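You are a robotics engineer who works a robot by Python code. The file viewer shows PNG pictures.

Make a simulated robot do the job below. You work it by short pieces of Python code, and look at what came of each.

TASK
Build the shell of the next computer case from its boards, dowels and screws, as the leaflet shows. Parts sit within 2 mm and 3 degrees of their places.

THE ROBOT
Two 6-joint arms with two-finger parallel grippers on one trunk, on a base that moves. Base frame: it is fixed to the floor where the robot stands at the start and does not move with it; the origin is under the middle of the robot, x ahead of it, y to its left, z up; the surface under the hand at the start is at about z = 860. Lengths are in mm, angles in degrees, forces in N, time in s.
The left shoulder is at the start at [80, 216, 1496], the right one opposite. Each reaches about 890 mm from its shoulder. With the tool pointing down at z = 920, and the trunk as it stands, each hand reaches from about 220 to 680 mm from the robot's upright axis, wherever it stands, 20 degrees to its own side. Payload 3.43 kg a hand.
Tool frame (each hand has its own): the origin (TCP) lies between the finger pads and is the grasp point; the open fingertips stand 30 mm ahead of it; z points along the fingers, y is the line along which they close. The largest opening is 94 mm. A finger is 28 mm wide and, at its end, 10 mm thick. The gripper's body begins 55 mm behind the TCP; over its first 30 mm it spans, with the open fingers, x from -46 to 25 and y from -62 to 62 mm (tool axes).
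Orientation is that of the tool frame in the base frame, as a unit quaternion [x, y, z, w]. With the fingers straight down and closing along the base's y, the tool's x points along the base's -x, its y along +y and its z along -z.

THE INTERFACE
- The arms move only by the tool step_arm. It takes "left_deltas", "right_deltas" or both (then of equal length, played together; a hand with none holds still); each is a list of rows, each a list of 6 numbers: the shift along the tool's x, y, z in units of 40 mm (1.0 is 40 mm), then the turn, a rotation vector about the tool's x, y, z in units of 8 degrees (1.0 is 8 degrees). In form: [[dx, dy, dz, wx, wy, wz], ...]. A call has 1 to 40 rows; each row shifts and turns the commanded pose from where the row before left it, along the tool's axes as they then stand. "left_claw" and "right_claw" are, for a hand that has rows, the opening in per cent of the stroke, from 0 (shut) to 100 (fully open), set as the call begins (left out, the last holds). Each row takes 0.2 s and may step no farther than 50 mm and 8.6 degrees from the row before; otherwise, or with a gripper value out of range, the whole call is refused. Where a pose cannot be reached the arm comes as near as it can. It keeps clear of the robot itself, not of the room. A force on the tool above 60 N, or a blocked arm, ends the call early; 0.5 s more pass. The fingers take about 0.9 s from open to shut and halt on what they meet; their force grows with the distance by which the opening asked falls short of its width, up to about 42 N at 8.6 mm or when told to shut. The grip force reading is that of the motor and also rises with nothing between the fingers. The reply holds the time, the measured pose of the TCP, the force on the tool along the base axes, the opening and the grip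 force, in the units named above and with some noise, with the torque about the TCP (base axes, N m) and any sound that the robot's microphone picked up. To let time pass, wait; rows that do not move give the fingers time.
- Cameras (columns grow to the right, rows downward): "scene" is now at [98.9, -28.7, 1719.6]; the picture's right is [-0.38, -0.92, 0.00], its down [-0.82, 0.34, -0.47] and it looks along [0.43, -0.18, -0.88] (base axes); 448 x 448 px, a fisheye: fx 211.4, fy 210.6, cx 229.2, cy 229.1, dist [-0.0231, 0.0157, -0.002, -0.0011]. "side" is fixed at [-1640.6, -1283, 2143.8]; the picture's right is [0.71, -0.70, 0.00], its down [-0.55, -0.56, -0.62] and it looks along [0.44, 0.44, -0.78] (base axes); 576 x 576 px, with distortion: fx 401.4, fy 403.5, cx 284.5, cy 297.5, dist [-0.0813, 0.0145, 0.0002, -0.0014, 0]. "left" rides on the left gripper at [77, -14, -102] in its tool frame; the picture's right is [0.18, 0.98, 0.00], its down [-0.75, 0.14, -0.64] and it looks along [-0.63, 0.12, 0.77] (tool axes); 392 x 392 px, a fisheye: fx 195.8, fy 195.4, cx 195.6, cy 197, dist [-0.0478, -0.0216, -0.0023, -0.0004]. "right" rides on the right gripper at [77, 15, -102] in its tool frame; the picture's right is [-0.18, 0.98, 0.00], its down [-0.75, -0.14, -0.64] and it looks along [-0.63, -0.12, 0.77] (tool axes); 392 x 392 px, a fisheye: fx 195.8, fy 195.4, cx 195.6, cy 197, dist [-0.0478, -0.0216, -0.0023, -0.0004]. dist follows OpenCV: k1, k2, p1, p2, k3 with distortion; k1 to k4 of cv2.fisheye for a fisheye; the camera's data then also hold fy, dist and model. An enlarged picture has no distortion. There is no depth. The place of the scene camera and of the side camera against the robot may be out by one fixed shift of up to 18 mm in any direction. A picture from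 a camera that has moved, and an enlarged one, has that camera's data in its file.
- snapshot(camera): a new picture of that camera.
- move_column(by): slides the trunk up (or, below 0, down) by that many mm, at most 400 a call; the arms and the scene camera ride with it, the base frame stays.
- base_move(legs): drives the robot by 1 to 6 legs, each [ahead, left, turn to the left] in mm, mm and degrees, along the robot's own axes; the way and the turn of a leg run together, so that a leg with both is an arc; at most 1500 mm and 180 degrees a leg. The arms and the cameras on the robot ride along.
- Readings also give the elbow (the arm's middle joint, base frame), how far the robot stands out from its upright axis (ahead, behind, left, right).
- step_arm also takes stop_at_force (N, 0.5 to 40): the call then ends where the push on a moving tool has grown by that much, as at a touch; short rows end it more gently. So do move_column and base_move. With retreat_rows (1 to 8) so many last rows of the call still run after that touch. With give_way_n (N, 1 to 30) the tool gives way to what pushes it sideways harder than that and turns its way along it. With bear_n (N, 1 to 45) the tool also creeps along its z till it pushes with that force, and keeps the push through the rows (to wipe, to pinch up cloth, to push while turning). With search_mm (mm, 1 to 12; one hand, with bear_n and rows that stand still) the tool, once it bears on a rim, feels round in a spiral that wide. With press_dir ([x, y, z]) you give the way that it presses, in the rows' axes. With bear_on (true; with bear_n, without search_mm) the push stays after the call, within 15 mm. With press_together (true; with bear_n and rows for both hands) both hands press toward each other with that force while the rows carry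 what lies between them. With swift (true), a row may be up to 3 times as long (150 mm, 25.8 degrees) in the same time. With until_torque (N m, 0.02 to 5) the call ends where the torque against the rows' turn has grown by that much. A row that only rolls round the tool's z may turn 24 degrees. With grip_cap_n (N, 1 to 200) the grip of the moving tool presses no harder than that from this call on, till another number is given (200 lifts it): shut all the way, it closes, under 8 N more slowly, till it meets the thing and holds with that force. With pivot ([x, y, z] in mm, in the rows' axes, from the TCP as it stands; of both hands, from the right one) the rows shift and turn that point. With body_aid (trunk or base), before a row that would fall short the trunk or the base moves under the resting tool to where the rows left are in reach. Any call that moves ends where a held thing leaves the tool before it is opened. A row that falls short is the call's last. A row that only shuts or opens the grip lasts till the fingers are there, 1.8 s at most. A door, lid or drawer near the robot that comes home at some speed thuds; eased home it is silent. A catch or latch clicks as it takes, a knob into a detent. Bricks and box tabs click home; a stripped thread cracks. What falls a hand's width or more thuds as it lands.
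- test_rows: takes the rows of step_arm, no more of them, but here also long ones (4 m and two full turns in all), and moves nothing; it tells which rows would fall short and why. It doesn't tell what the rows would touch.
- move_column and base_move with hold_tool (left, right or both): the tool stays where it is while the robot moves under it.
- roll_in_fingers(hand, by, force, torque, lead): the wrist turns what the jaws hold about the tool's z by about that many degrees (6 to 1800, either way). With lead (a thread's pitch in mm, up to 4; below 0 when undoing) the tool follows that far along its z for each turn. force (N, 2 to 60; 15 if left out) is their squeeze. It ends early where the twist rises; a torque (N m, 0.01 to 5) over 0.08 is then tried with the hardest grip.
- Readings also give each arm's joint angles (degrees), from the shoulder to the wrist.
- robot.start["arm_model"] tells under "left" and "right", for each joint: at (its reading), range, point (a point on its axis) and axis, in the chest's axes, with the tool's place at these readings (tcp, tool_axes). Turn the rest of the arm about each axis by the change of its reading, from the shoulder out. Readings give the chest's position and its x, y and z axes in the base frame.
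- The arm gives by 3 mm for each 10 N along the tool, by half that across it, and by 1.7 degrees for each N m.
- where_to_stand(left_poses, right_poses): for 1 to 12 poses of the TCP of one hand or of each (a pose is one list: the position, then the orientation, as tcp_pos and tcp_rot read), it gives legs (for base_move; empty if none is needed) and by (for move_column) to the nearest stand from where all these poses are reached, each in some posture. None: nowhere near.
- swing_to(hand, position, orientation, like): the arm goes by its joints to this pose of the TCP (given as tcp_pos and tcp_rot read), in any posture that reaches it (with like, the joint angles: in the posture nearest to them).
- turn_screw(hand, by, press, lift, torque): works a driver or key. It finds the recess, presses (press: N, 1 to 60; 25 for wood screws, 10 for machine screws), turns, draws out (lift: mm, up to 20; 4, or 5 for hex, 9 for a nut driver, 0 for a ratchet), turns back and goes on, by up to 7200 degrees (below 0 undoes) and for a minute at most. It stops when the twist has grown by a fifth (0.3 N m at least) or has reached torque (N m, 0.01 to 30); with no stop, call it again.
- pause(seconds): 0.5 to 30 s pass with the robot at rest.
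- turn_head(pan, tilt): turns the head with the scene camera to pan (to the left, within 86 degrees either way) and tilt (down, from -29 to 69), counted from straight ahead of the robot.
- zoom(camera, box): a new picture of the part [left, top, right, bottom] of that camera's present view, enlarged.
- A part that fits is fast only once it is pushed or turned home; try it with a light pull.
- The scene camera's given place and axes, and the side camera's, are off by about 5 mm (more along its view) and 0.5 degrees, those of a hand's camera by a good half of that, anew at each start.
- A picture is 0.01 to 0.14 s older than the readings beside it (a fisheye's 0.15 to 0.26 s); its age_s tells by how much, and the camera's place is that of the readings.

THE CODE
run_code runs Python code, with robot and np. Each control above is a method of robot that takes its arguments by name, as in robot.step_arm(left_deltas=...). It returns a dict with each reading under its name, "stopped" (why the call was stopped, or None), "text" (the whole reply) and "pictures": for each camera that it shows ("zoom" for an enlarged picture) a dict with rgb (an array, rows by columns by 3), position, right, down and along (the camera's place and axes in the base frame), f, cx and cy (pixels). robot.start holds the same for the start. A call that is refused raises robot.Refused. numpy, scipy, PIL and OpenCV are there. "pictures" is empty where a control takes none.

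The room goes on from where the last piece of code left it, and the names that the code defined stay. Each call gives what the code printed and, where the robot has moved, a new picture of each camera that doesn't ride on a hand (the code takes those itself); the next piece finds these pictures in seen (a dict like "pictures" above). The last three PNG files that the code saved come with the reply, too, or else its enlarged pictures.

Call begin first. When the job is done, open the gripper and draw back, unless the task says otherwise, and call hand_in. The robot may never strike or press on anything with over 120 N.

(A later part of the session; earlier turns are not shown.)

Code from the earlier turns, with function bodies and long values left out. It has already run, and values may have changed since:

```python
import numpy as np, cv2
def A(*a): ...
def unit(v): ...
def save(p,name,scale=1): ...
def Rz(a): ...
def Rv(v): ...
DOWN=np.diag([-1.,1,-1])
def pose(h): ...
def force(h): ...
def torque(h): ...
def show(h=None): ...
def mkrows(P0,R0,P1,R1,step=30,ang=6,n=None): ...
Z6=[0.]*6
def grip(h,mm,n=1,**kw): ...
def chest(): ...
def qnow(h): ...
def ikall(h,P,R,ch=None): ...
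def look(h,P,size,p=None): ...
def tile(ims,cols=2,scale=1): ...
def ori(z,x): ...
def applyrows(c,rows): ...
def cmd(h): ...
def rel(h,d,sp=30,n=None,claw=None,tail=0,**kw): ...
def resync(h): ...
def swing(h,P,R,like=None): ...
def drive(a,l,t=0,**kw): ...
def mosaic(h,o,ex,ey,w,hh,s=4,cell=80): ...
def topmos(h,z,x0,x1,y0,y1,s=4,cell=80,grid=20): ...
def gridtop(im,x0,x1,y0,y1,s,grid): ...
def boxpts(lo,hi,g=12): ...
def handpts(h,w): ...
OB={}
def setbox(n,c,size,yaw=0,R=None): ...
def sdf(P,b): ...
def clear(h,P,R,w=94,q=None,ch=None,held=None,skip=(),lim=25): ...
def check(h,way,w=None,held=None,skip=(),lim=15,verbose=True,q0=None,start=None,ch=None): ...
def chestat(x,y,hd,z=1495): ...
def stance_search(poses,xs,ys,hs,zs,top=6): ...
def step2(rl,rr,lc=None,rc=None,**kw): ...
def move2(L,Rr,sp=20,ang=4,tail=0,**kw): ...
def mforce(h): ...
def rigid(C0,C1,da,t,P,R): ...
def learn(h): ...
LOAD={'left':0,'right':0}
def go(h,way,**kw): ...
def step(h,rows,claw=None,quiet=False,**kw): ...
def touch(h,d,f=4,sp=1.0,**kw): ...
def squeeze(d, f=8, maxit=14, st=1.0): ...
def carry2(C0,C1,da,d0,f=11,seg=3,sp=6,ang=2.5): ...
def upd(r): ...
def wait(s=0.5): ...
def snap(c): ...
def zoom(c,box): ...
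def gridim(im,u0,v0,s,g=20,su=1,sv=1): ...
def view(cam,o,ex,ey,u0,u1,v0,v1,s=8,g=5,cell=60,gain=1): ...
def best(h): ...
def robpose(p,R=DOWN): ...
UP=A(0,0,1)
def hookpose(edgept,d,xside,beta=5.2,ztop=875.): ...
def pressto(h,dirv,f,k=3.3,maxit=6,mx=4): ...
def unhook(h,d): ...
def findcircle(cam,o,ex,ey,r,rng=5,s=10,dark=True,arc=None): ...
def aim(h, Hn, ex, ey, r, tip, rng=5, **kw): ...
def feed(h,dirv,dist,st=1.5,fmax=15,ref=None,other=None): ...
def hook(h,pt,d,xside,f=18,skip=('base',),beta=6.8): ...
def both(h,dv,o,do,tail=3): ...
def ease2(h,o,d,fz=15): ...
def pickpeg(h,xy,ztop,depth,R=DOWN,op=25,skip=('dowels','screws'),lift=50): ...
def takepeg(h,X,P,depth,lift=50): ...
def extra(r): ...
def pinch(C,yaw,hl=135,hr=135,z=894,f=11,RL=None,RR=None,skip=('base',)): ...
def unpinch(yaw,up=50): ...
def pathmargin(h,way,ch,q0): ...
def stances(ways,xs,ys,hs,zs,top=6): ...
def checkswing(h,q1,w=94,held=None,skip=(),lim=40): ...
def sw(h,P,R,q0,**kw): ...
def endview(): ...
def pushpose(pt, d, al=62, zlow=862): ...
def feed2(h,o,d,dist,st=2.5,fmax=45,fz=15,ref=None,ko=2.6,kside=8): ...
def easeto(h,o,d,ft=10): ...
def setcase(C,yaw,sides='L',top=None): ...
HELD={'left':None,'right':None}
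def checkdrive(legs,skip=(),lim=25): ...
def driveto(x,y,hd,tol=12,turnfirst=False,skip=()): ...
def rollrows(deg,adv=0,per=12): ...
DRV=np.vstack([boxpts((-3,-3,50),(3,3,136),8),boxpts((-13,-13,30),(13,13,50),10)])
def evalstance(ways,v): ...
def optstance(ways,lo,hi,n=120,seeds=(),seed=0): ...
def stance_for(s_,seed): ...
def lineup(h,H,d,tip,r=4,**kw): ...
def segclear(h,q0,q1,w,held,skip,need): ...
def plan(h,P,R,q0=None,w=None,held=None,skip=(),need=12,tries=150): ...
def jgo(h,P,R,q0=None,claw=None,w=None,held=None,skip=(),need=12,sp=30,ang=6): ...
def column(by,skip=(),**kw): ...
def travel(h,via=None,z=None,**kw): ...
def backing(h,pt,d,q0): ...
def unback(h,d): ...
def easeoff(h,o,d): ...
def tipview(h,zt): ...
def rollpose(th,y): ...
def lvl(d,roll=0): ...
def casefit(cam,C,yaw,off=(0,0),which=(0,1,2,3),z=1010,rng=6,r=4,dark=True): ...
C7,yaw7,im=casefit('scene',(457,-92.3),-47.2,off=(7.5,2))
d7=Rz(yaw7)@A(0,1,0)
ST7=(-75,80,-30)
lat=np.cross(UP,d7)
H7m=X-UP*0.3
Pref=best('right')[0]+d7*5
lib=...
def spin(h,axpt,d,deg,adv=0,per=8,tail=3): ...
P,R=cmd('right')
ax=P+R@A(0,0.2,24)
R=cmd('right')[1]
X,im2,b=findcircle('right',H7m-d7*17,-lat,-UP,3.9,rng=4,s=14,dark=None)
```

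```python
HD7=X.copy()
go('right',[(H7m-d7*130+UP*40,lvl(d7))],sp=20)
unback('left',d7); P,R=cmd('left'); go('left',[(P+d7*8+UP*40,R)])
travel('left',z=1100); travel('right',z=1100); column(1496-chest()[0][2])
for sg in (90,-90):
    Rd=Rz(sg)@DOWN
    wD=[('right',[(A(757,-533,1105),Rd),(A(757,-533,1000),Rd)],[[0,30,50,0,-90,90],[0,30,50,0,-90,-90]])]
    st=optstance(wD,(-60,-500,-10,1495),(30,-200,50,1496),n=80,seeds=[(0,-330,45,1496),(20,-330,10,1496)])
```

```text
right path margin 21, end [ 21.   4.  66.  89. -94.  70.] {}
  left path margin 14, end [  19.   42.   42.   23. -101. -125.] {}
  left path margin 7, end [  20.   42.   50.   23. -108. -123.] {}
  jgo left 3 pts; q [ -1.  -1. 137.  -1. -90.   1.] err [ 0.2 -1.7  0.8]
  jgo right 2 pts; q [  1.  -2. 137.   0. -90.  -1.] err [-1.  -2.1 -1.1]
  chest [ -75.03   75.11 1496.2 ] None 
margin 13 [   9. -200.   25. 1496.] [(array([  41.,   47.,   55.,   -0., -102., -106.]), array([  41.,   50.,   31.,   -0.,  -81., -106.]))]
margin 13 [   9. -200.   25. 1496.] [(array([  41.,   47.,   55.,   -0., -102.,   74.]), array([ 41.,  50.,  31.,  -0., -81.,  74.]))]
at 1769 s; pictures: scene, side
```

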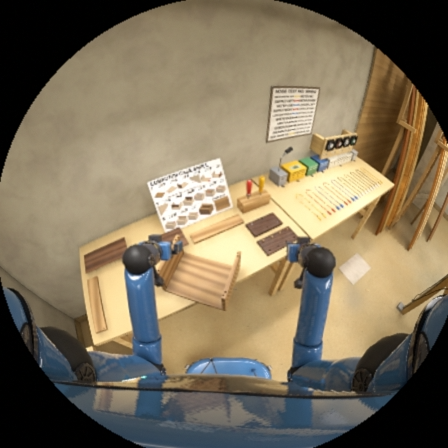

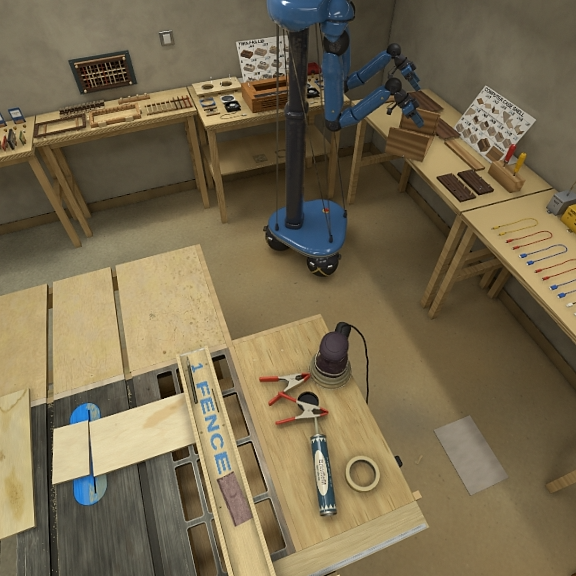

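```python
STD=(9,-215,25)
driveto(*STD)
Rd=Rz(-90)@DOWN
jgo('right',A(758,-533,1105),Rd,[41,47,55,0,-102,74],claw=50)
P,R=best('right')
save(tile([topmos('right',1058.3,730,786,-561,-505,s=7,grid=5),look('right',A(757,-533,1000),160)]),'a.png'); show('right')
```

```text
base [  16.2 -212.7   25.6]
  jgo right 3 pts; q [  41.   46.   58.    0. -104.   75.] err [ 1.   0.7 -0.4]
right P [ 759.2 -532.5 1105.1] x [0.002 1.    0.   ] z [ 0.  0. -1.] F [0.1 0.3 0.5] T [0.   0.01 0.01] w 47.0 g 0.1 q [  41   46   58    0 -104   75]
at 1781 s; pictures: scene, side, a.png
```

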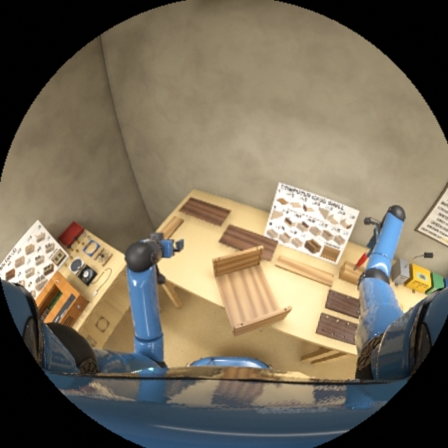

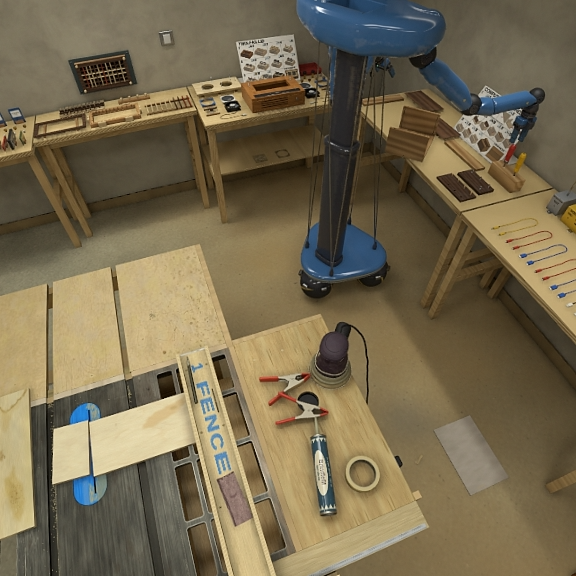

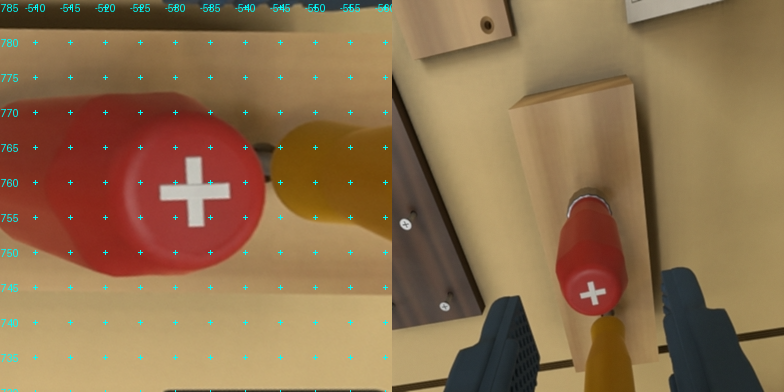

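```python
REDBOX=OB.pop('red')
P,R=best('right'); rel('right',A(756.0,-532.6,1070)-P,sp=10,tail=1)
rel('right',[0,0,-62],sp=8,stop_at_force=5,tail=1); print(pose('right')[0],force('right'))
touch('right',[0,0,-12],f=3,sp=1.0)
rel('right',[0,0,0.3],tail=1); grip('right',0,n=3); show('right')
rel('right',[0,0,10],sp=3,stop_at_force=12,tail=2); show('right')
save(look('right',A(755,-532,940),100),'a.png')
```

```text
[ 754.63 -531.42 1009.2 ] [-0.07  0.63  0.8 ]
  touch right stopped in row 11  [ 755.  -533.1 1001.5] [0.4 0.6 1.1] 
right P [ 754.9 -531.5 1001.2] x [0.002 1.    0.001] z [-0.002  0.001 -1.   ] F [-0.9 -0.4  1.1] T [0.03 0.08 0.02] w 26.8 g 41.9 q [ 41  46  39   0 -85  75]
right P [ 755.7 -532.  1010.7] x [0.002 1.    0.   ] z [ 0.  0. -1.] F [-1.  -0.2 -0.4] T [-0.02  0.05 -0.04] w 26.8 g 41.9 q [ 40  45  42   0 -88  75]
at 1792 s; pictures: scene, side, a.png
```

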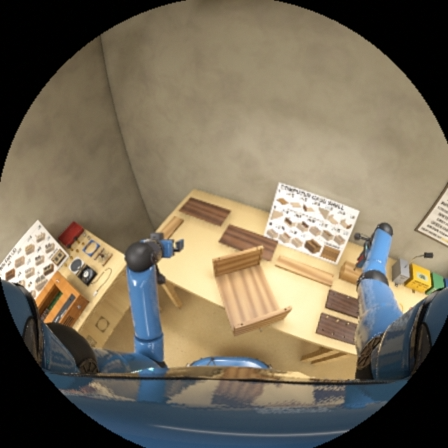

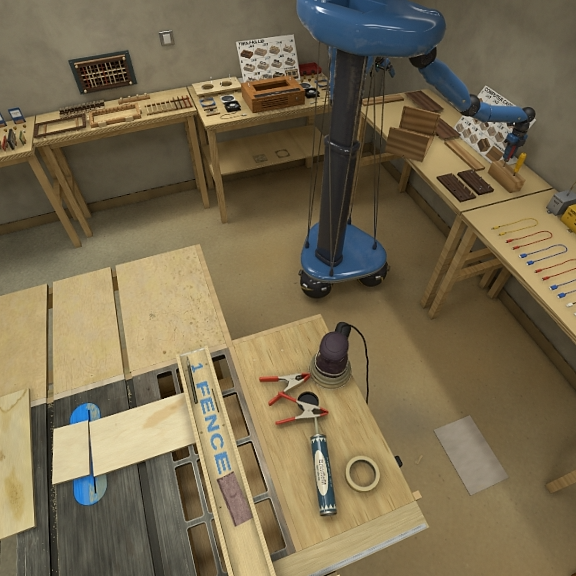

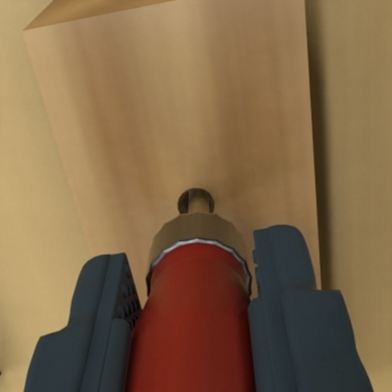

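```python
PDRV=(cmd('right')[0]-UP*10,cmd('right')[1]); print(PDRV[0])
rel('right',[-0.3,0,76],sp=8,stop_at_force=10,tail=1); HELD['right']=DRV; LOAD['right']=1.5
P,R=best('right'); print(P)
save(tile([view('right',P,R[:,1],R[:,2],-12,12,100,150,s=9),view('scene',P,R[:,0],R[:,2],-25,25,20,150,s=4,g=10),look('right',P+R@A(0,0,136),40)],3),'a.png')
```

```text
[ 754.97 -531.61 1001.8 ]
[ 755.72 -532.12 1086.84]
at 1796 s; pictures: scene, side, a.png
```

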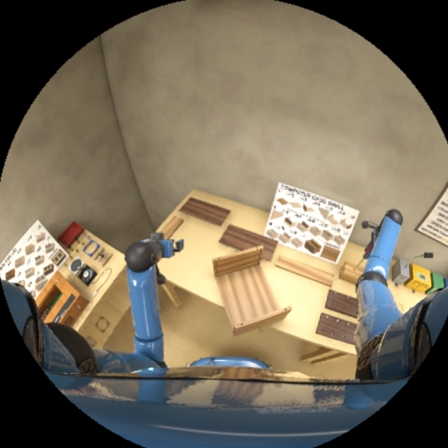

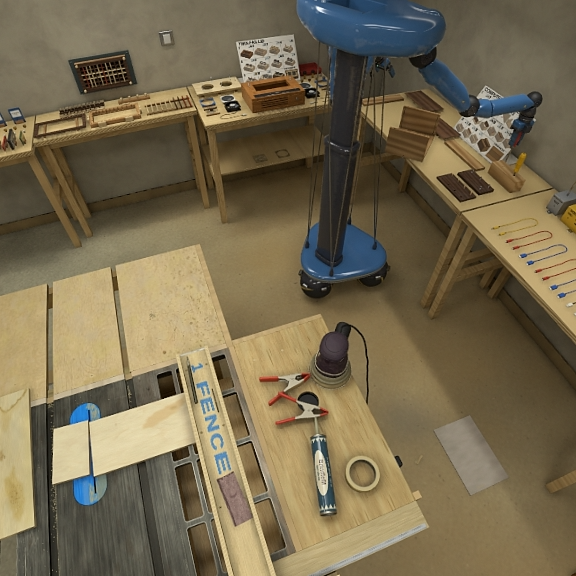

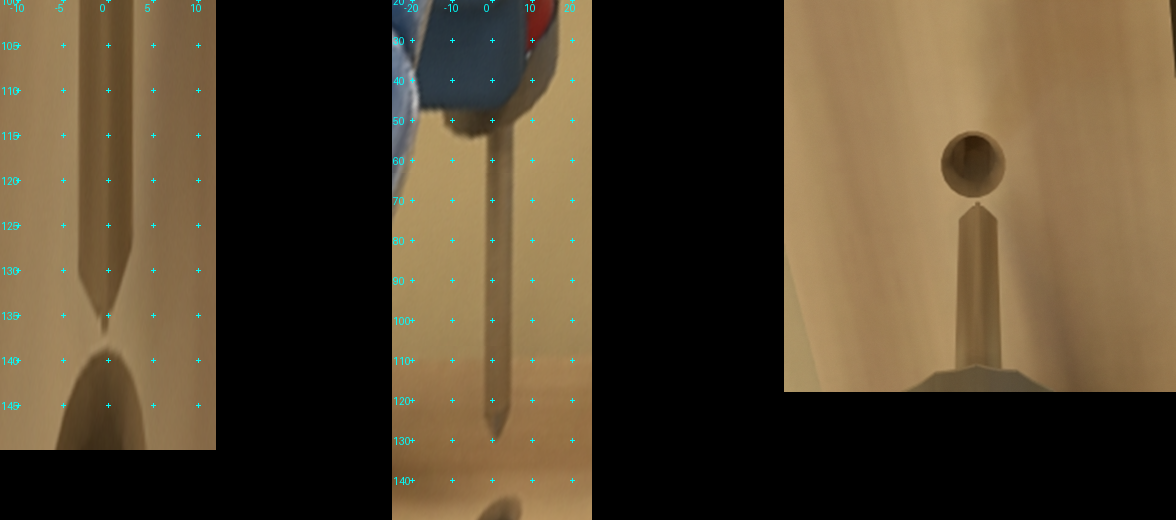

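```python
tipD=A(0,-0.4,137)
P,R=cmd('right'); go('right',[(P+A(-40,25,15),R)],held=DRV)
travel('right',z=1190)
driveto(*ST7); column(1410-chest()[0][2])
backing('left',C7+d7*150,d7,[20,42,40,23,-98,-126])
Rq=lvl(d7)
jgo('right',HD7-d7*30-Rq@tipD,Rq,[28,10,50,85,-99,59],held=DRV); show()
X,im2,b=findcircle('right',HD7,-lat,-UP,3.9,rng=4,s=14,dark=None); P,R=best('right'); e=X-(P+R@tipD); print(X,e@lat,e[2],e@d7)
save(tile([im2,look('right',HD7,60),look('scene',HD7-d7*60,350)],3),'a.png')
```

```text
right path margin 4, end [  39.   37.   75.   -0. -111.   76.] {}
  jgo right 2 pts; q [  0. -14. 136.   1. -56.  -1.] err [-0.6 -1.3 -0.1]
  base [-76.6  77.6 -29.1]
  chest [ -77.9    78.53 1409.6 ] None 
  jgo left 3 pts; q [  18.   45.   37.   23.  -99. -126.] err [-1.5  1.9 -0.7]
  left path margin 17, end [  16.   43.   37.   23.  -96. -125.] {'tips-table': 2.5, 'tips-sideL': 6.0}
  backing at -1.9 [1.8 1.7 0.2]
  jgo right 3 pts; q [  32.   10.   49.   83. -102.   59.] err [0.9 0.7 0.4]
left P [584.   26.1 893.9] x [ 0.647  0.601 -0.469] z [-0.345 -0.318 -0.883] F [1.8 1.3 0.2] T [ 0.05 -0.03  0.15] w 94.1 g 0.0 q [  15   42   39   23  -96 -124]
right P [ 212.9 -319.8  867.5] x [-0. -0.  1.] z [0.732 0.681 0.   ] F [ 0.5 -0.1 -0.9] T [0.02 0.02 0.  ] w 26.8 g 42.3 q [  32   10   49   83 -102   59]
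[ 334.31 -206.75  867.8 ] -0.401650080717059 0.564618236639717 29.26869395566325
at 1830 s; pictures: scene, side, a.png
```

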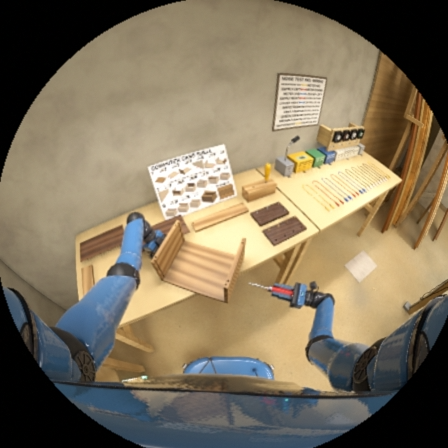

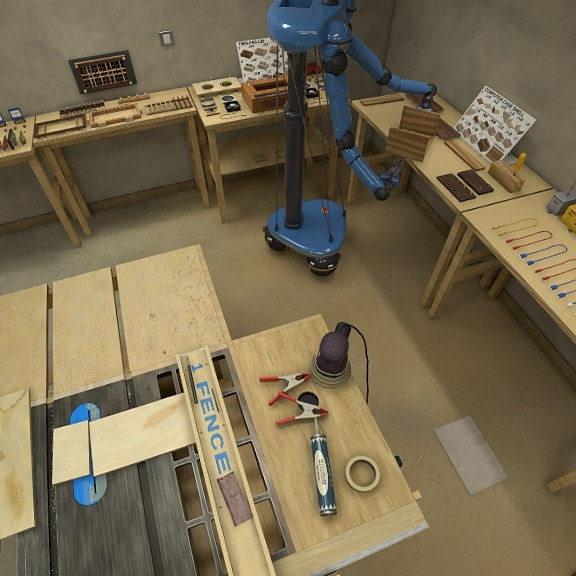

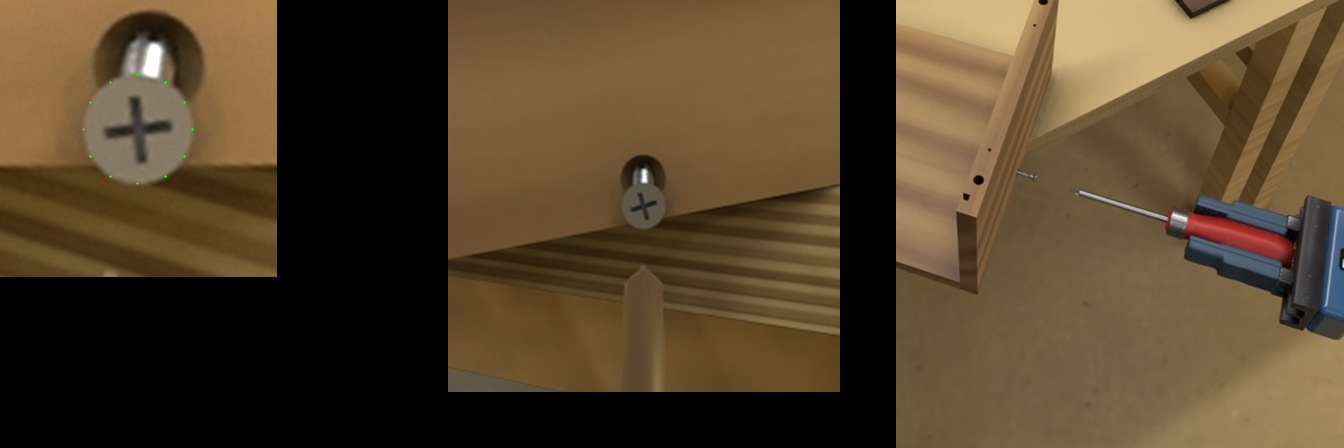

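```python
rel('right',e-d7*6,sp=5,tail=2); rel('left',-d7*0.8,tail=3); print(mforce('left'))
Pst=best('right')[0]
import time; t0=time.time()
r=upd(robot.turn_screw(hand='right',by=3600,press=25,lift=0)); resync('right'); print(r['stopped'],extra(r),time.time()-t0); show()
print((pose('right')[0]-Pst)@d7)
save(tile([look('right',HD7,60),look('scene',HD7,200)],2),'a.png')
```

```text
[2.39 1.7  0.36]
the work gives way under the push turned: 51.0 | stopped: the work gives way under the push 169.87674164772034
left P [588.3  27.6 896.4] x [ 0.647  0.606 -0.463] z [-0.337 -0.317 -0.886] F [ 9.   6.6 -0.2] T [ 0.13 -0.18  0.11] w 94.1 g 0.0 q [  15   42   39   23  -96 -124]
right P [ 240.8 -294.9  867.8] x [-0.536  0.564 -0.628] z [ 0.73   0.684 -0.009] F [-6.3 -5.  -0.7] T [-0.01  0.03  0.05] w 26.7 g 42.2 q [ 26   9  52  86 -97 -69]
15.452460204378465
at 1884 s; pictures: scene, side, a.png
```

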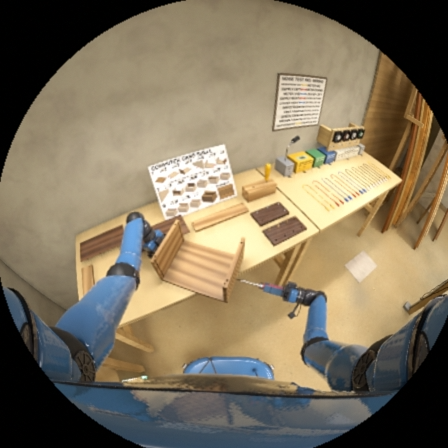

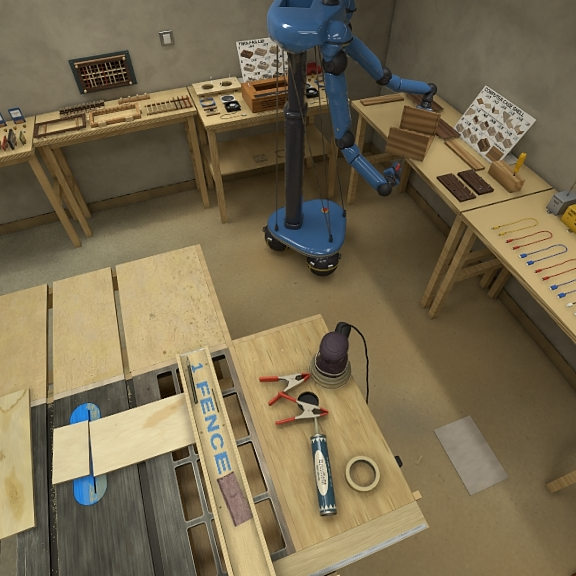

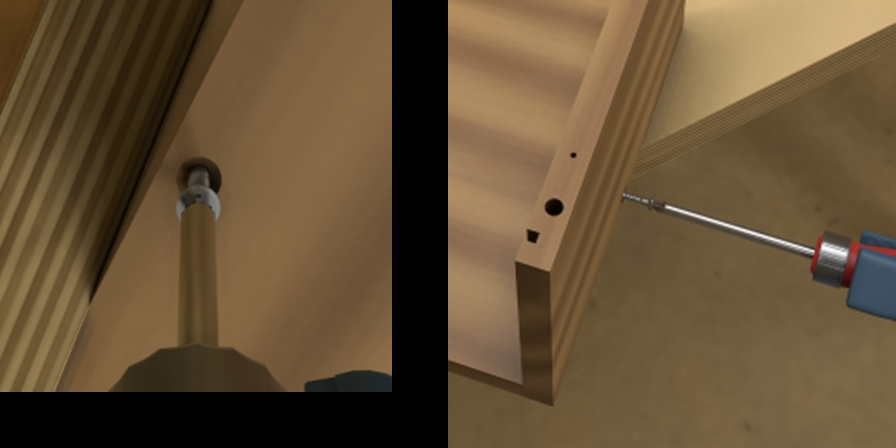

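```python
for i in range(3): both('right',-d7*1.2,'left',d7*1.2,tail=1)
rel('right',-d7*12,sp=3,tail=2); show()
P,R=cmd('right'); tip=P+R@tipD
go('right',[(tip-d7*10-Rq@tipD,Rq)],held=DRV,ang=8)
unback('left',d7)
C7,yaw7,im=casefit('scene',C7+d7*3,yaw7,off=(7.5,2)); setcase(C7,yaw7,'LR')
Ph=C7+d7*35+A(0,0,905)
for a in (0,180,90,-90):
    Rh=Rz(yaw7+a)@DOWN
    print(a,[(q.round(0),clear('left',Ph,Rh,0,q,skip=('base',))) for q in ikall('left',Ph,Rh)],[q.round(0) for q in ikall('left',Ph+UP*140,Rh)])
```

```text
left P [588.2  28.1 894.3] x [ 0.646  0.604 -0.467] z [-0.344 -0.316 -0.884] F [2.9 2.5 0.2] T [ 0.08 -0.07  0.19] w 94.1 g 0.1 q [  16   42   38   23  -96 -124]
right P [ 230.6 -303.8  868.2] x [-0.536  0.565 -0.627] z [ 0.731  0.682 -0.01 ] F [-0.   0.5 -0.7] T [0.   0.04 0.02] w 26.7 g 41.6 q [ 28   9  51  85 -98 -69]
  right path margin 15, end [  30.   10.   49.   84. -100.   59.] {}
  left path margin 17, end [  18.   46.   36.   23.  -98. -126.] {}
  case [458.  -92.9] yaw -47.43 res [[0.3, 0.4], [-0.1, 0.1], [-0.0, -0.1], [-0.1, -0.4]]
0 [(array([  -8.,   22.,   78.,   -0., -100.,  -10.]), {'tips-table': 15.0})] []
180 [(array([  -8.,   22.,   78.,   -0., -100.,  170.]), {'tips-table': 15.0})] []
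90 [(array([  -8.,   22.,   78.,   -0., -100.,   80.]), {'tips-table': 15.0})] []
-90 [(array([  -8.,   22.,   78.,   -0., -100., -100.]), {'tips-table': 15.0, 'camera-sideL': -6.0})] []
at 1893 s; pictures: scene, side, 2334_zoom.png, 2336_zoom.png, 2338_zoom.png
```

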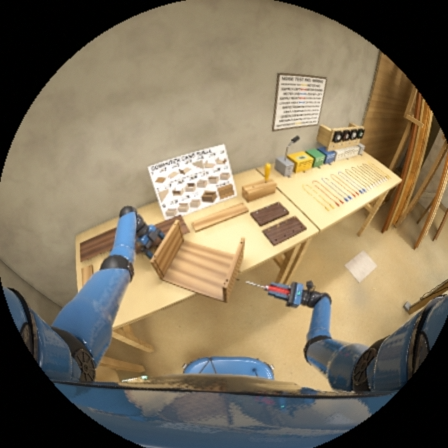

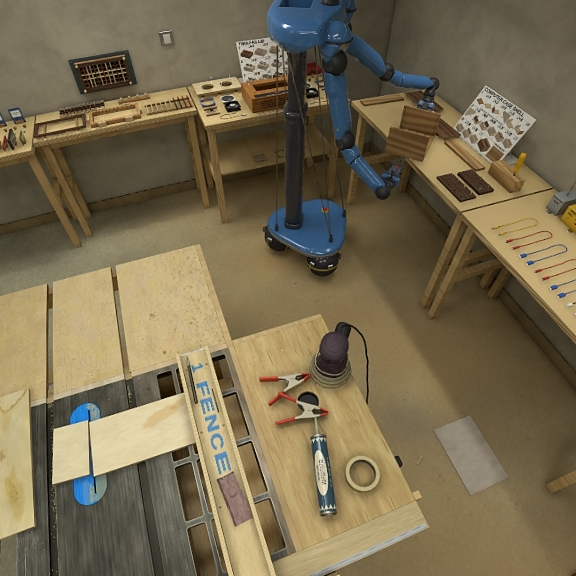

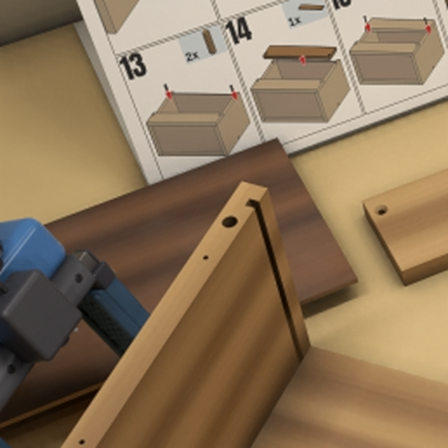

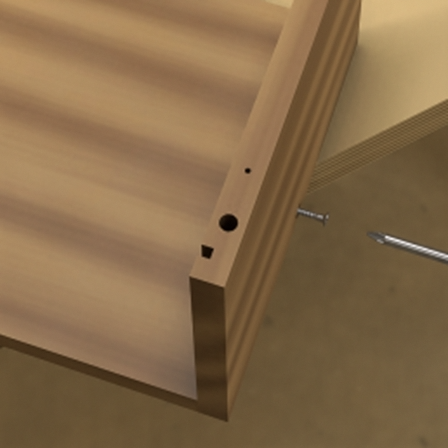

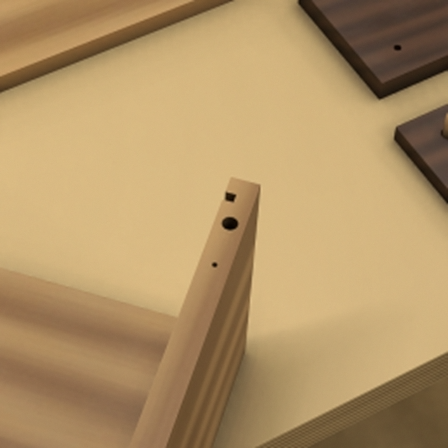

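```python
Rh=Rz(yaw7)@DOWN
P,R=cmd('left'); go('left',[(P+d7*8+UP*30,R)])
jgo('left',Ph+UP*30,Rh,[-8,22,78,0,-100,-10],claw=50)
touch('left',[0,0,-34],f=4,sp=3); show('left')
r=step('left',[Z6]*12,bear_n=42,bear_on=True); wait(); show('left')
```

```text
left path margin 11, end [  18.   45.   42.   23. -104. -124.] {}
Traceback (most recent call last):
  File "code164", line 3, in <module>
    jgo('left',Ph+UP*30,Rh,[-8,22,78,0,-100,-10],claw=50)
    ~~~^^^^^^^^^^^^^^^^^^^^^^^^^^^^^^^^^^^^^^^^^^^^^^^^^^
RuntimeError: no plan
at 1893 s; pictures: scene, side
```

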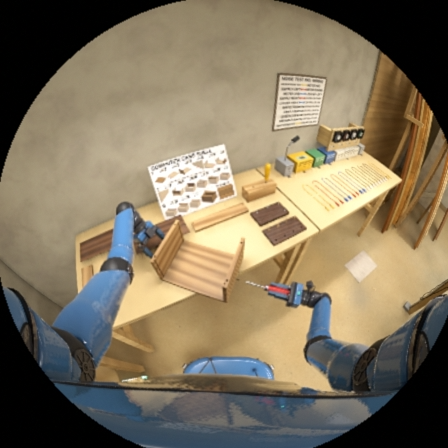

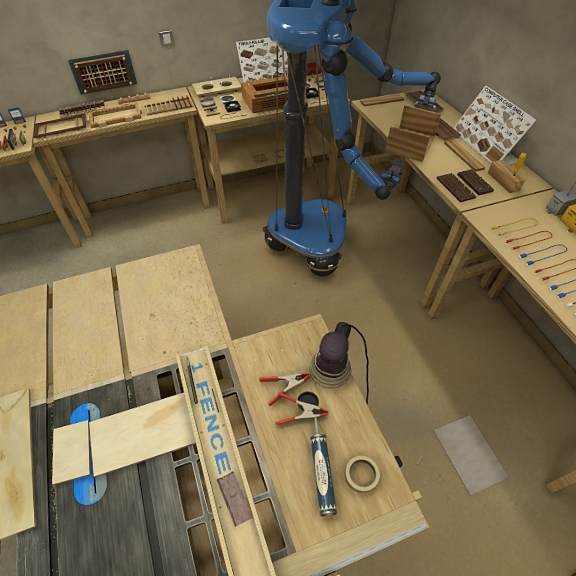

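```python
travel('left',z=1100)
Rmid=Rz(yaw7)@ori([0.5,0,-0.866],[-1,0,0])
jgo('left',Ph+UP*150,Rmid,[-8,10,110,0,-100,-10],claw=50)
go('left',[(Ph+UP*30,Rh)],sp=20)
touch('left',[0,0,-34],f=4,sp=3); show('left')
r=step('left',[Z6]*12,bear_n=42,bear_on=True); wait(); show('left')
```

```text
jgo left 3 pts; q [ -0.  -2. 136.   0. -90.  -0.] err [0.2 1.1 0.7]
  jgo left 2 pts; q [ -6.  13. 115.   6. -98. -10.] err [ 0.9 -0.8 -0.4]
  left path margin 10, end [  -8.   23.   83.   -0. -105.  -10.] {}
  touch left stopped in row 12  [483.7 -69.8 905.4] [ 0.7 -0.2  0.6] 
left P [483.7 -69.8 905.4] x [-0.677  0.736 -0.003] z [ 0.002 -0.002 -1.   ] F [ 0.7 -0.2  0.6] T [-0.   -0.01  0.01] w 47.1 g 0.2 q [  -8   22   78    0 -100  -10]
left P [483.7 -69.8 905.2] x [-0.677  0.736 -0.002] z [ 0.002 -0.    -1.   ] F [-1.8  5.3 40.4] T [ 0.35  0.5  -0.01] w 47.5 g 0.1 q [  -8   23   77    0 -100  -10]
at 1909 s; pictures: scene, side
```

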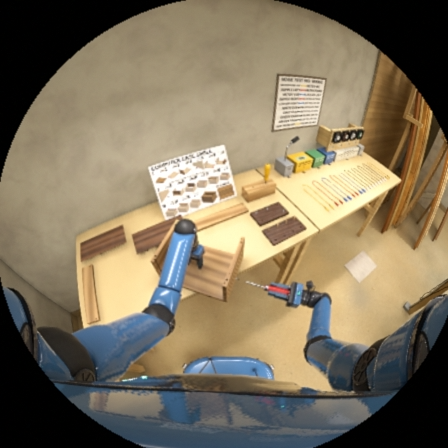

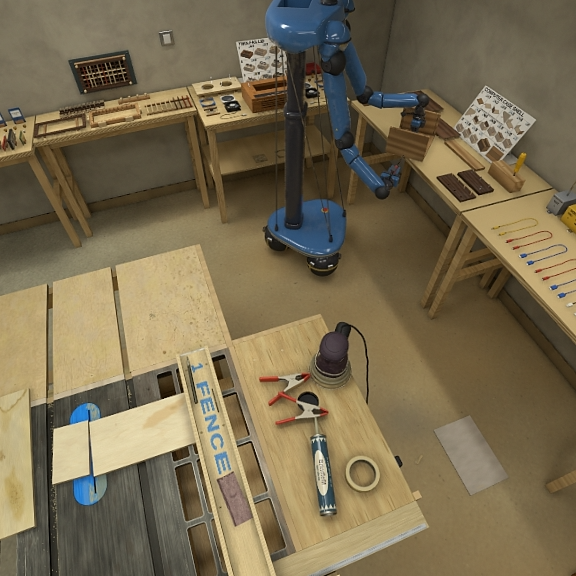

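```python
def bias(h,fw,bear=42,k=6.0,n=3):
    for i in range(n):
        f=mforce(h); e=A(f[0]-fw[0],f[1]-fw[1],0)
        if np.linalg.norm(e)<2.2: break
        R=pose(h)[1]; v=R.T@np.clip(e/k,-2,2)/40
        step(h,[[float(v[0])/2,float(v[1])/2,0,0,0,0]]*2+[Z6]*6,bear_n=bear,bear_on=True); wait(); print('  bias',mforce(h).round(1),pose(h)[0].round(1))
bias('left',d7*9)
X,im2,b=findcircle('right',HD7+d7*2,-lat,-UP,3.9,rng=4,s=14,dark=None); P,R=best('right'); e=X-(P+R@tipD); print(X,e@lat,e[2],e@d7)
save(tile([im2,look('right',HD7,60),view('scene',HD7,-lat,d7,-25,25,-50,30,s=6)],3),'a.png')
```

```text
bias [ 1.6  6.1 42.3] [483.6 -69.8 905.2]
  bias [ 1.7  6.3 42. ] [483.6 -69.8 905.2]
  bias [ 4.6  7.2 42.3] [483.6 -69.8 905.2]
[ 336.73 -206.42  868.2 ] -3.572562017255969 -0.9300993830109974 18.473763190297685
at 1916 s; pictures: scene, side, a.png
```

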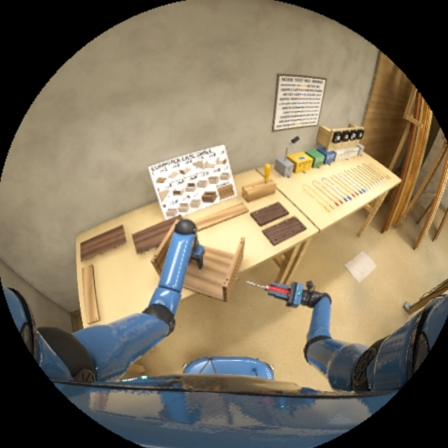

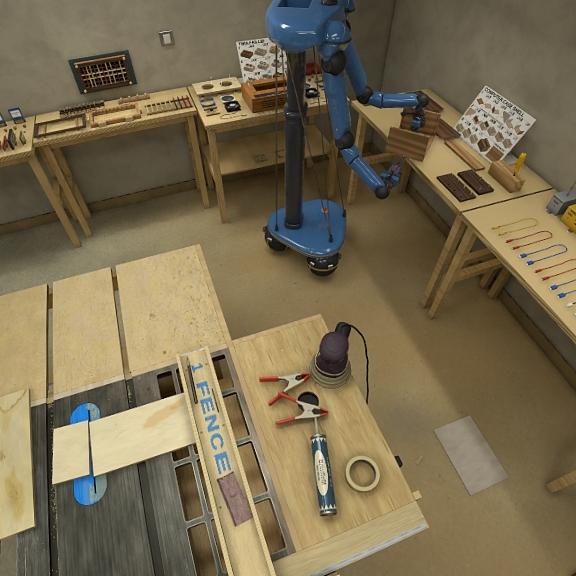

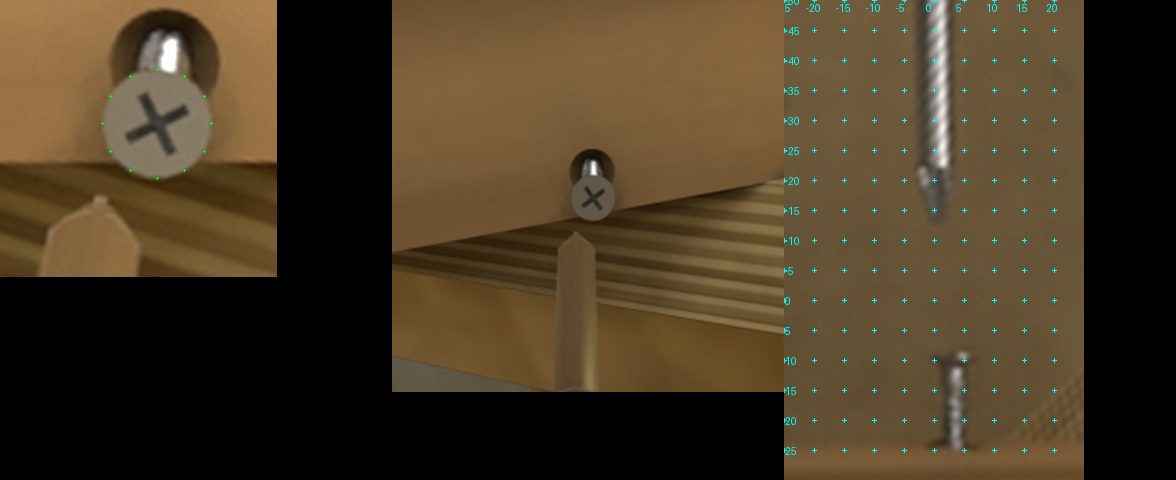

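```python
def headlevel(h,G,d,zz=867.3):
    lat=np.cross(UP,d); X,im,b=findcircle(h,G,-lat,-UP,3.9,rng=4,s=14,dark=None); c=snap(h)['position']
    X=c+(X-c)*(zz-c[2])/(X[2]-c[2]); P,R=best(h); e=X-(P+R@tipD); print('  head',X.round(1),'lat %.1f z %.1f ahead %.1f'%(e@lat,e[2],e@d)); return X,e,im
HD7,e,im=headlevel('right',X,d7)
rel('right',e-d7*12,sp=4,tail=2)
HD7,e,im2=headlevel('right',HD7,d7)
rel('right',e-d7*6,sp=3,tail=2); Pst=best('right')[0]; print(mforce('left'))
t0=time.time()
r=upd(robot.turn_screw(hand='right',by=3600,press=25,lift=0)); resync('right'); print(r['stopped'],extra(r),time.time()-t0); show()
print((pose('right')[0]-Pst)@d7)
save(tile([im2,look('right',HD7,60),look('scene',HD7,200)],3),'a.png')
```

```text
head [ 338.8 -204.3  867.3] lat -3.4 z -1.8 ahead 21.5
  head [ 347.9 -194.1  867.3] lat 3.2 z 2.6 ahead 23.9
[ 7.05  9.37 41.04]
None turned: 750.0 178.0098168849945
left P [483.4 -70.3 905.2] x [-0.674  0.739 -0.009] z [ 0.007 -0.006 -1.   ] F [ 4.5  5.8 40.5] T [ 0.34  0.47 -0.14] w 46.1 g 0.1 q [  -8   23   77    0 -100  -10]
right P [ 242.9 -292.8  866.9] x [ 0.616 -0.684  0.392] z [0.74  0.672 0.01 ] F [-4.8 -5.1 -1.6] T [ 0.01  0.03 -0.09] w 26.7 g 42.0 q [ 25  10  49  87 -95 126]
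5.895524137143536
at 1969 s; pictures: scene, side, a.png
```

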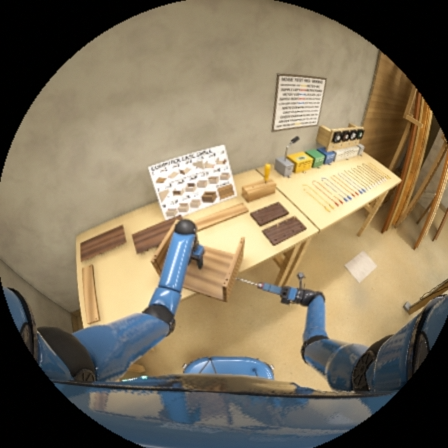

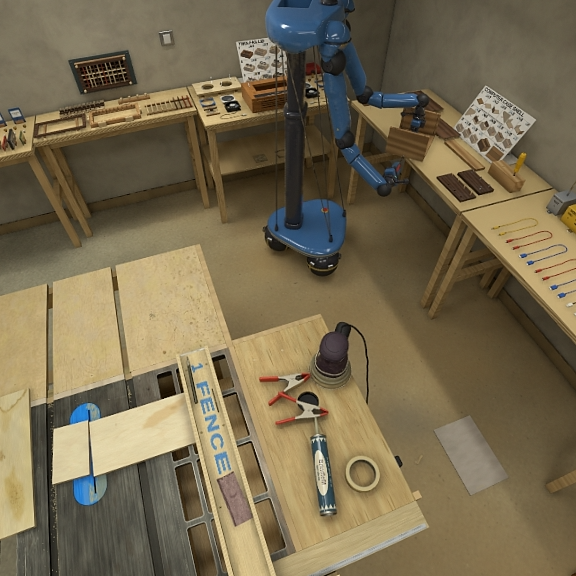

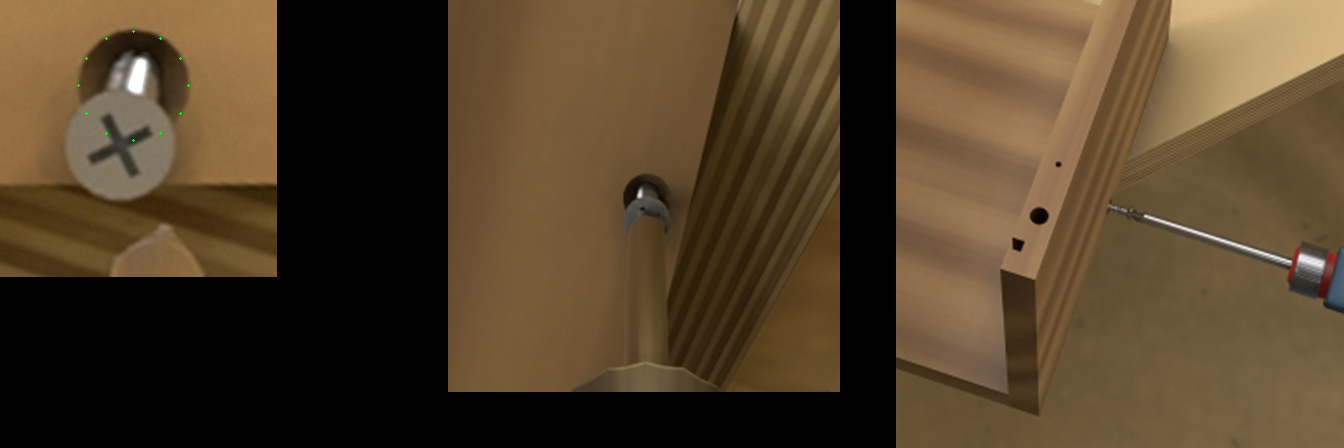

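```python
t0=time.time()
r=upd(robot.turn_screw(hand='right',by=3600,press=25,lift=0)); resync('right'); print(r['stopped'],extra(r),time.time()-t0); show()
print((pose('right')[0]-Pst)@d7)
save(tile([look('right',HD7,60),look('scene',HD7,200)],2),'a.png')
```

```text
None turned: 1030.0 195.29130816459656
left P [483.5 -70.2 905.2] x [-0.674  0.739 -0.009] z [ 0.007 -0.006 -1.   ] F [ 4.8  5.9 44.6] T [ 0.35  0.5  -0.15] w 46.2 g 0.1 q [  -8   23   77    0 -100  -10]
right P [ 246.1 -288.7  867. ] x [ 0.518 -0.575  0.633] z [0.739 0.673 0.007] F [-5.2 -5.5 -0.9] T [ 0.04 -0.07  0.02] w 26.7 g 42.0 q [ 24  10  49  88 -95 110]
11.017573546405377
at 2018 s; pictures: scene, side, a.png
```

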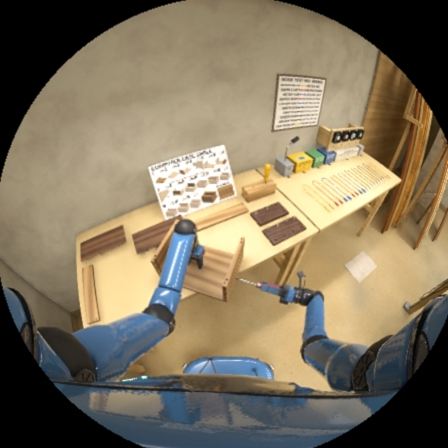

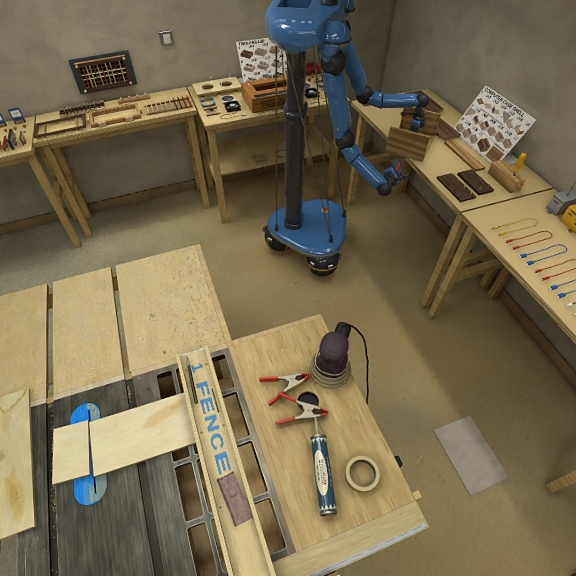

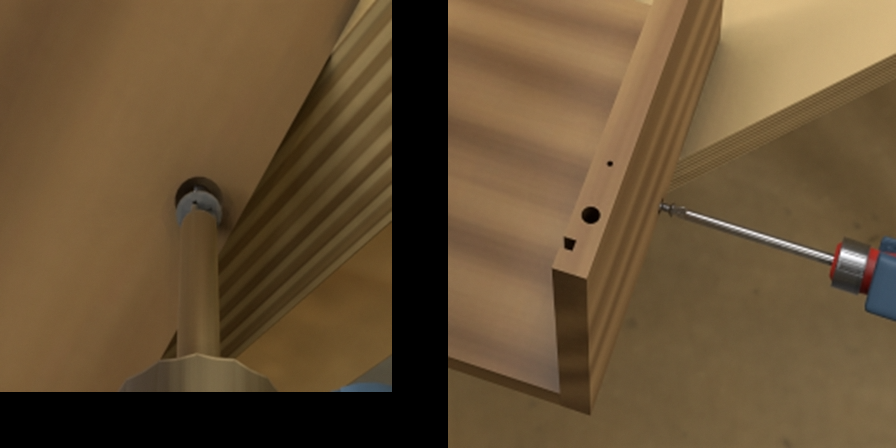

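```python
t0=time.time()
r=upd(robot.turn_screw(hand='right',by=3600,press=25,lift=0)); resync('right'); print(r['stopped'],extra(r),time.time()-t0); show()
print((pose('right')[0]-Pst)@d7)
save(tile([look('right',HD7,60),look('scene',HD7,200)],2),'a.png')
```

```text
None turned: 969.0 188.37959003448486
left P [483.7 -70.2 905.2] x [-0.674  0.739 -0.009] z [ 0.007 -0.006 -1.   ] F [ 4.2  6.1 43.7] T [ 0.38  0.46 -0.15] w 45.7 g 0.1 q [  -8   23   77    0 -100  -10]
right P [ 250.1 -287.5  866.9] x [ 0.376 -0.425  0.823] z [0.74  0.673 0.01 ] F [-4.2 -5.5 -0.2] T [ 0.03 -0.05 -0.15] w 26.7 g 41.8 q [ 23  10  49  88 -94  94]
14.845764114953973
at 2066 s; pictures: scene, side, a.png
```

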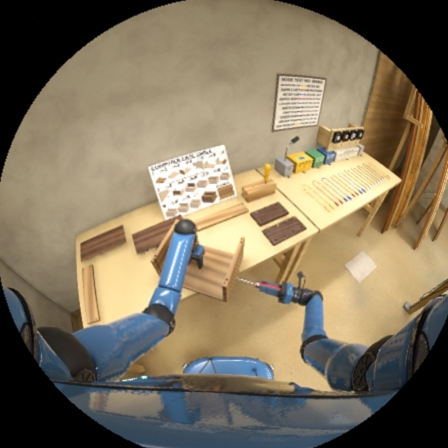

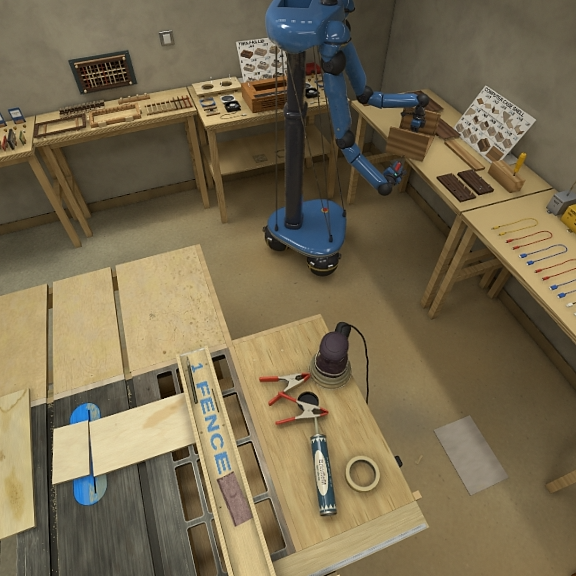

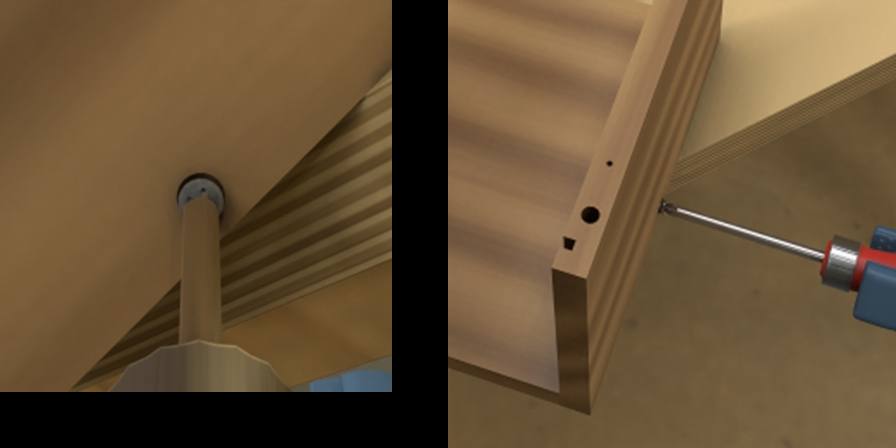

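```python
t0=time.time()
r=upd(robot.turn_screw(hand='right',by=3600,press=25,lift=0)); resync('right'); print(r['stopped'],extra(r),time.time()-t0); show()
print((pose('right')[0]-Pst)@d7)
save(tile([look('right',HD7,60),look('scene',HD7,200)],2),'a.png')
```

```text
the twist has grown turned: 490.0 | stopped: the twist has grown 140.995703458786
left P [483.7 -70.2 905.2] x [-0.674  0.739 -0.009] z [ 0.007 -0.006 -1.   ] F [ 5.6  6.8 42.9] T [ 0.32  0.5  -0.16] w 45.7 g 0.0 q [  -8   23   77    0 -100  -10]
right P [ 250.6 -284.3  867.2] x [-0.306  0.324 -0.895] z [ 0.734  0.679 -0.005] F [-4.8 -5.2 -0.2] T [-0.01 -0.05 -0.03] w 26.6 g 42.3 q [ 23   9  51  87 -94 -94]
17.405177779261056
at 2094 s; pictures: scene, side, a.png
```

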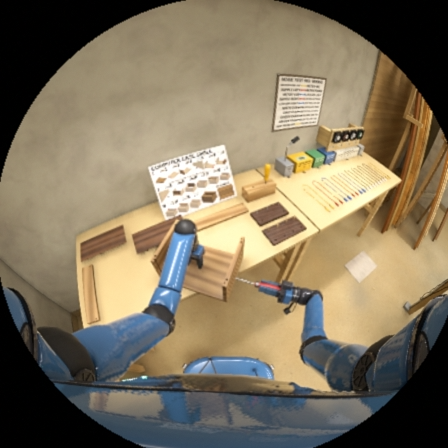

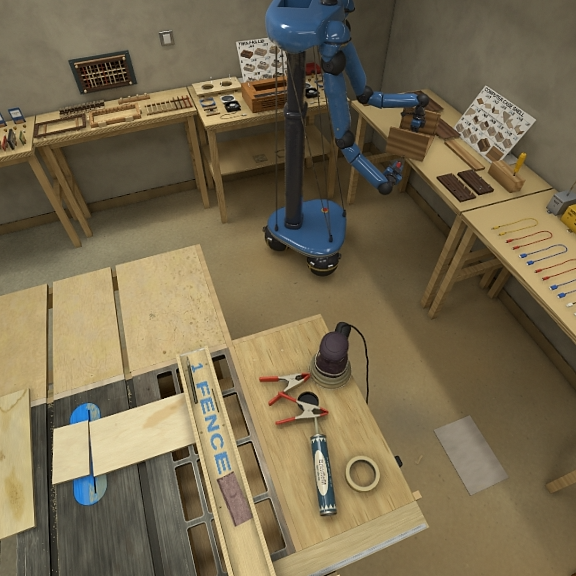

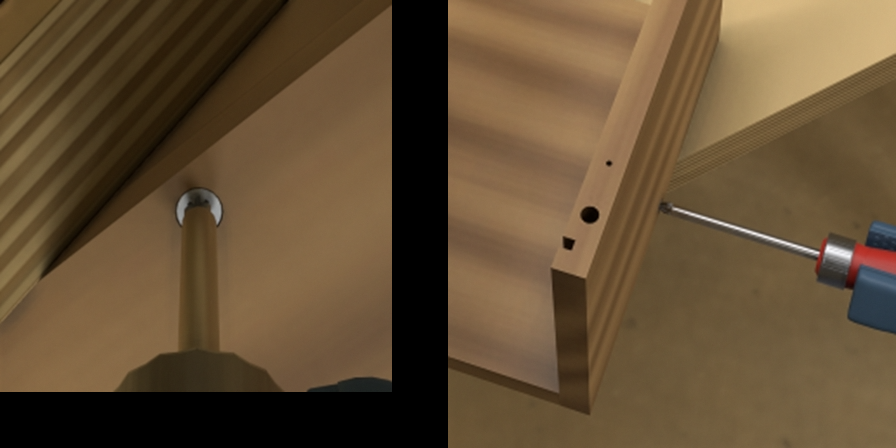

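```python
rel('right',-d7*22,sp=3,tail=1)
P,R=cmd('right'); tip=P+R@tipD
go('right',[(tip-d7*10-UP*8-Rq@tipD,Rq)],held=DRV,ang=8)
H7n=A(*C7[:2],867.5)-d7*150
im1=look('right',H7n,30); im2=view('scene',H7n,-lat,d7,-25,25,-30,20,s=8)
save(tile([im1,im2]),'a.png')
bias('left',A(0,0,0),n=2)
for b in (28,14,4): step('left',[Z6]*6,bear_n=b,bear_on=True); print(force('left').round(1),pose('left')[0].round(1))
resync('left'); rel('left',[0,0,6],sp=2,tail=2); show('left'); rel('left',[0,0,25],sp=8,tail=1)
```

```text
right path margin 17, end [ 28.  12.  44.  85. -98.  56.] {}
  bias [ 3.2  5.1 41.5] [483.7 -70.2 905.2]
  bias [ 2.4  2.9 43.6] [483.7 -70.2 905.2]
[ 3.   1.  27.5] [483.7 -70.2 905.3]
[ 2.1 -1.3 13.1] [483.5 -70.  905.4]
[ 0.  -1.5  3. ] [482.  -69.1 905.7]
left P [481.3 -69.1 908.3] x [-0.677  0.736 -0.004] z [ 0.001 -0.004 -1.   ] F [0.3 0.3 0.2] T [ 0.   -0.01 -0.02] w 46.9 g 0.1 q [  -8   22   80    0 -101  -10]
at 2113 s; pictures: scene, side, a.png
```

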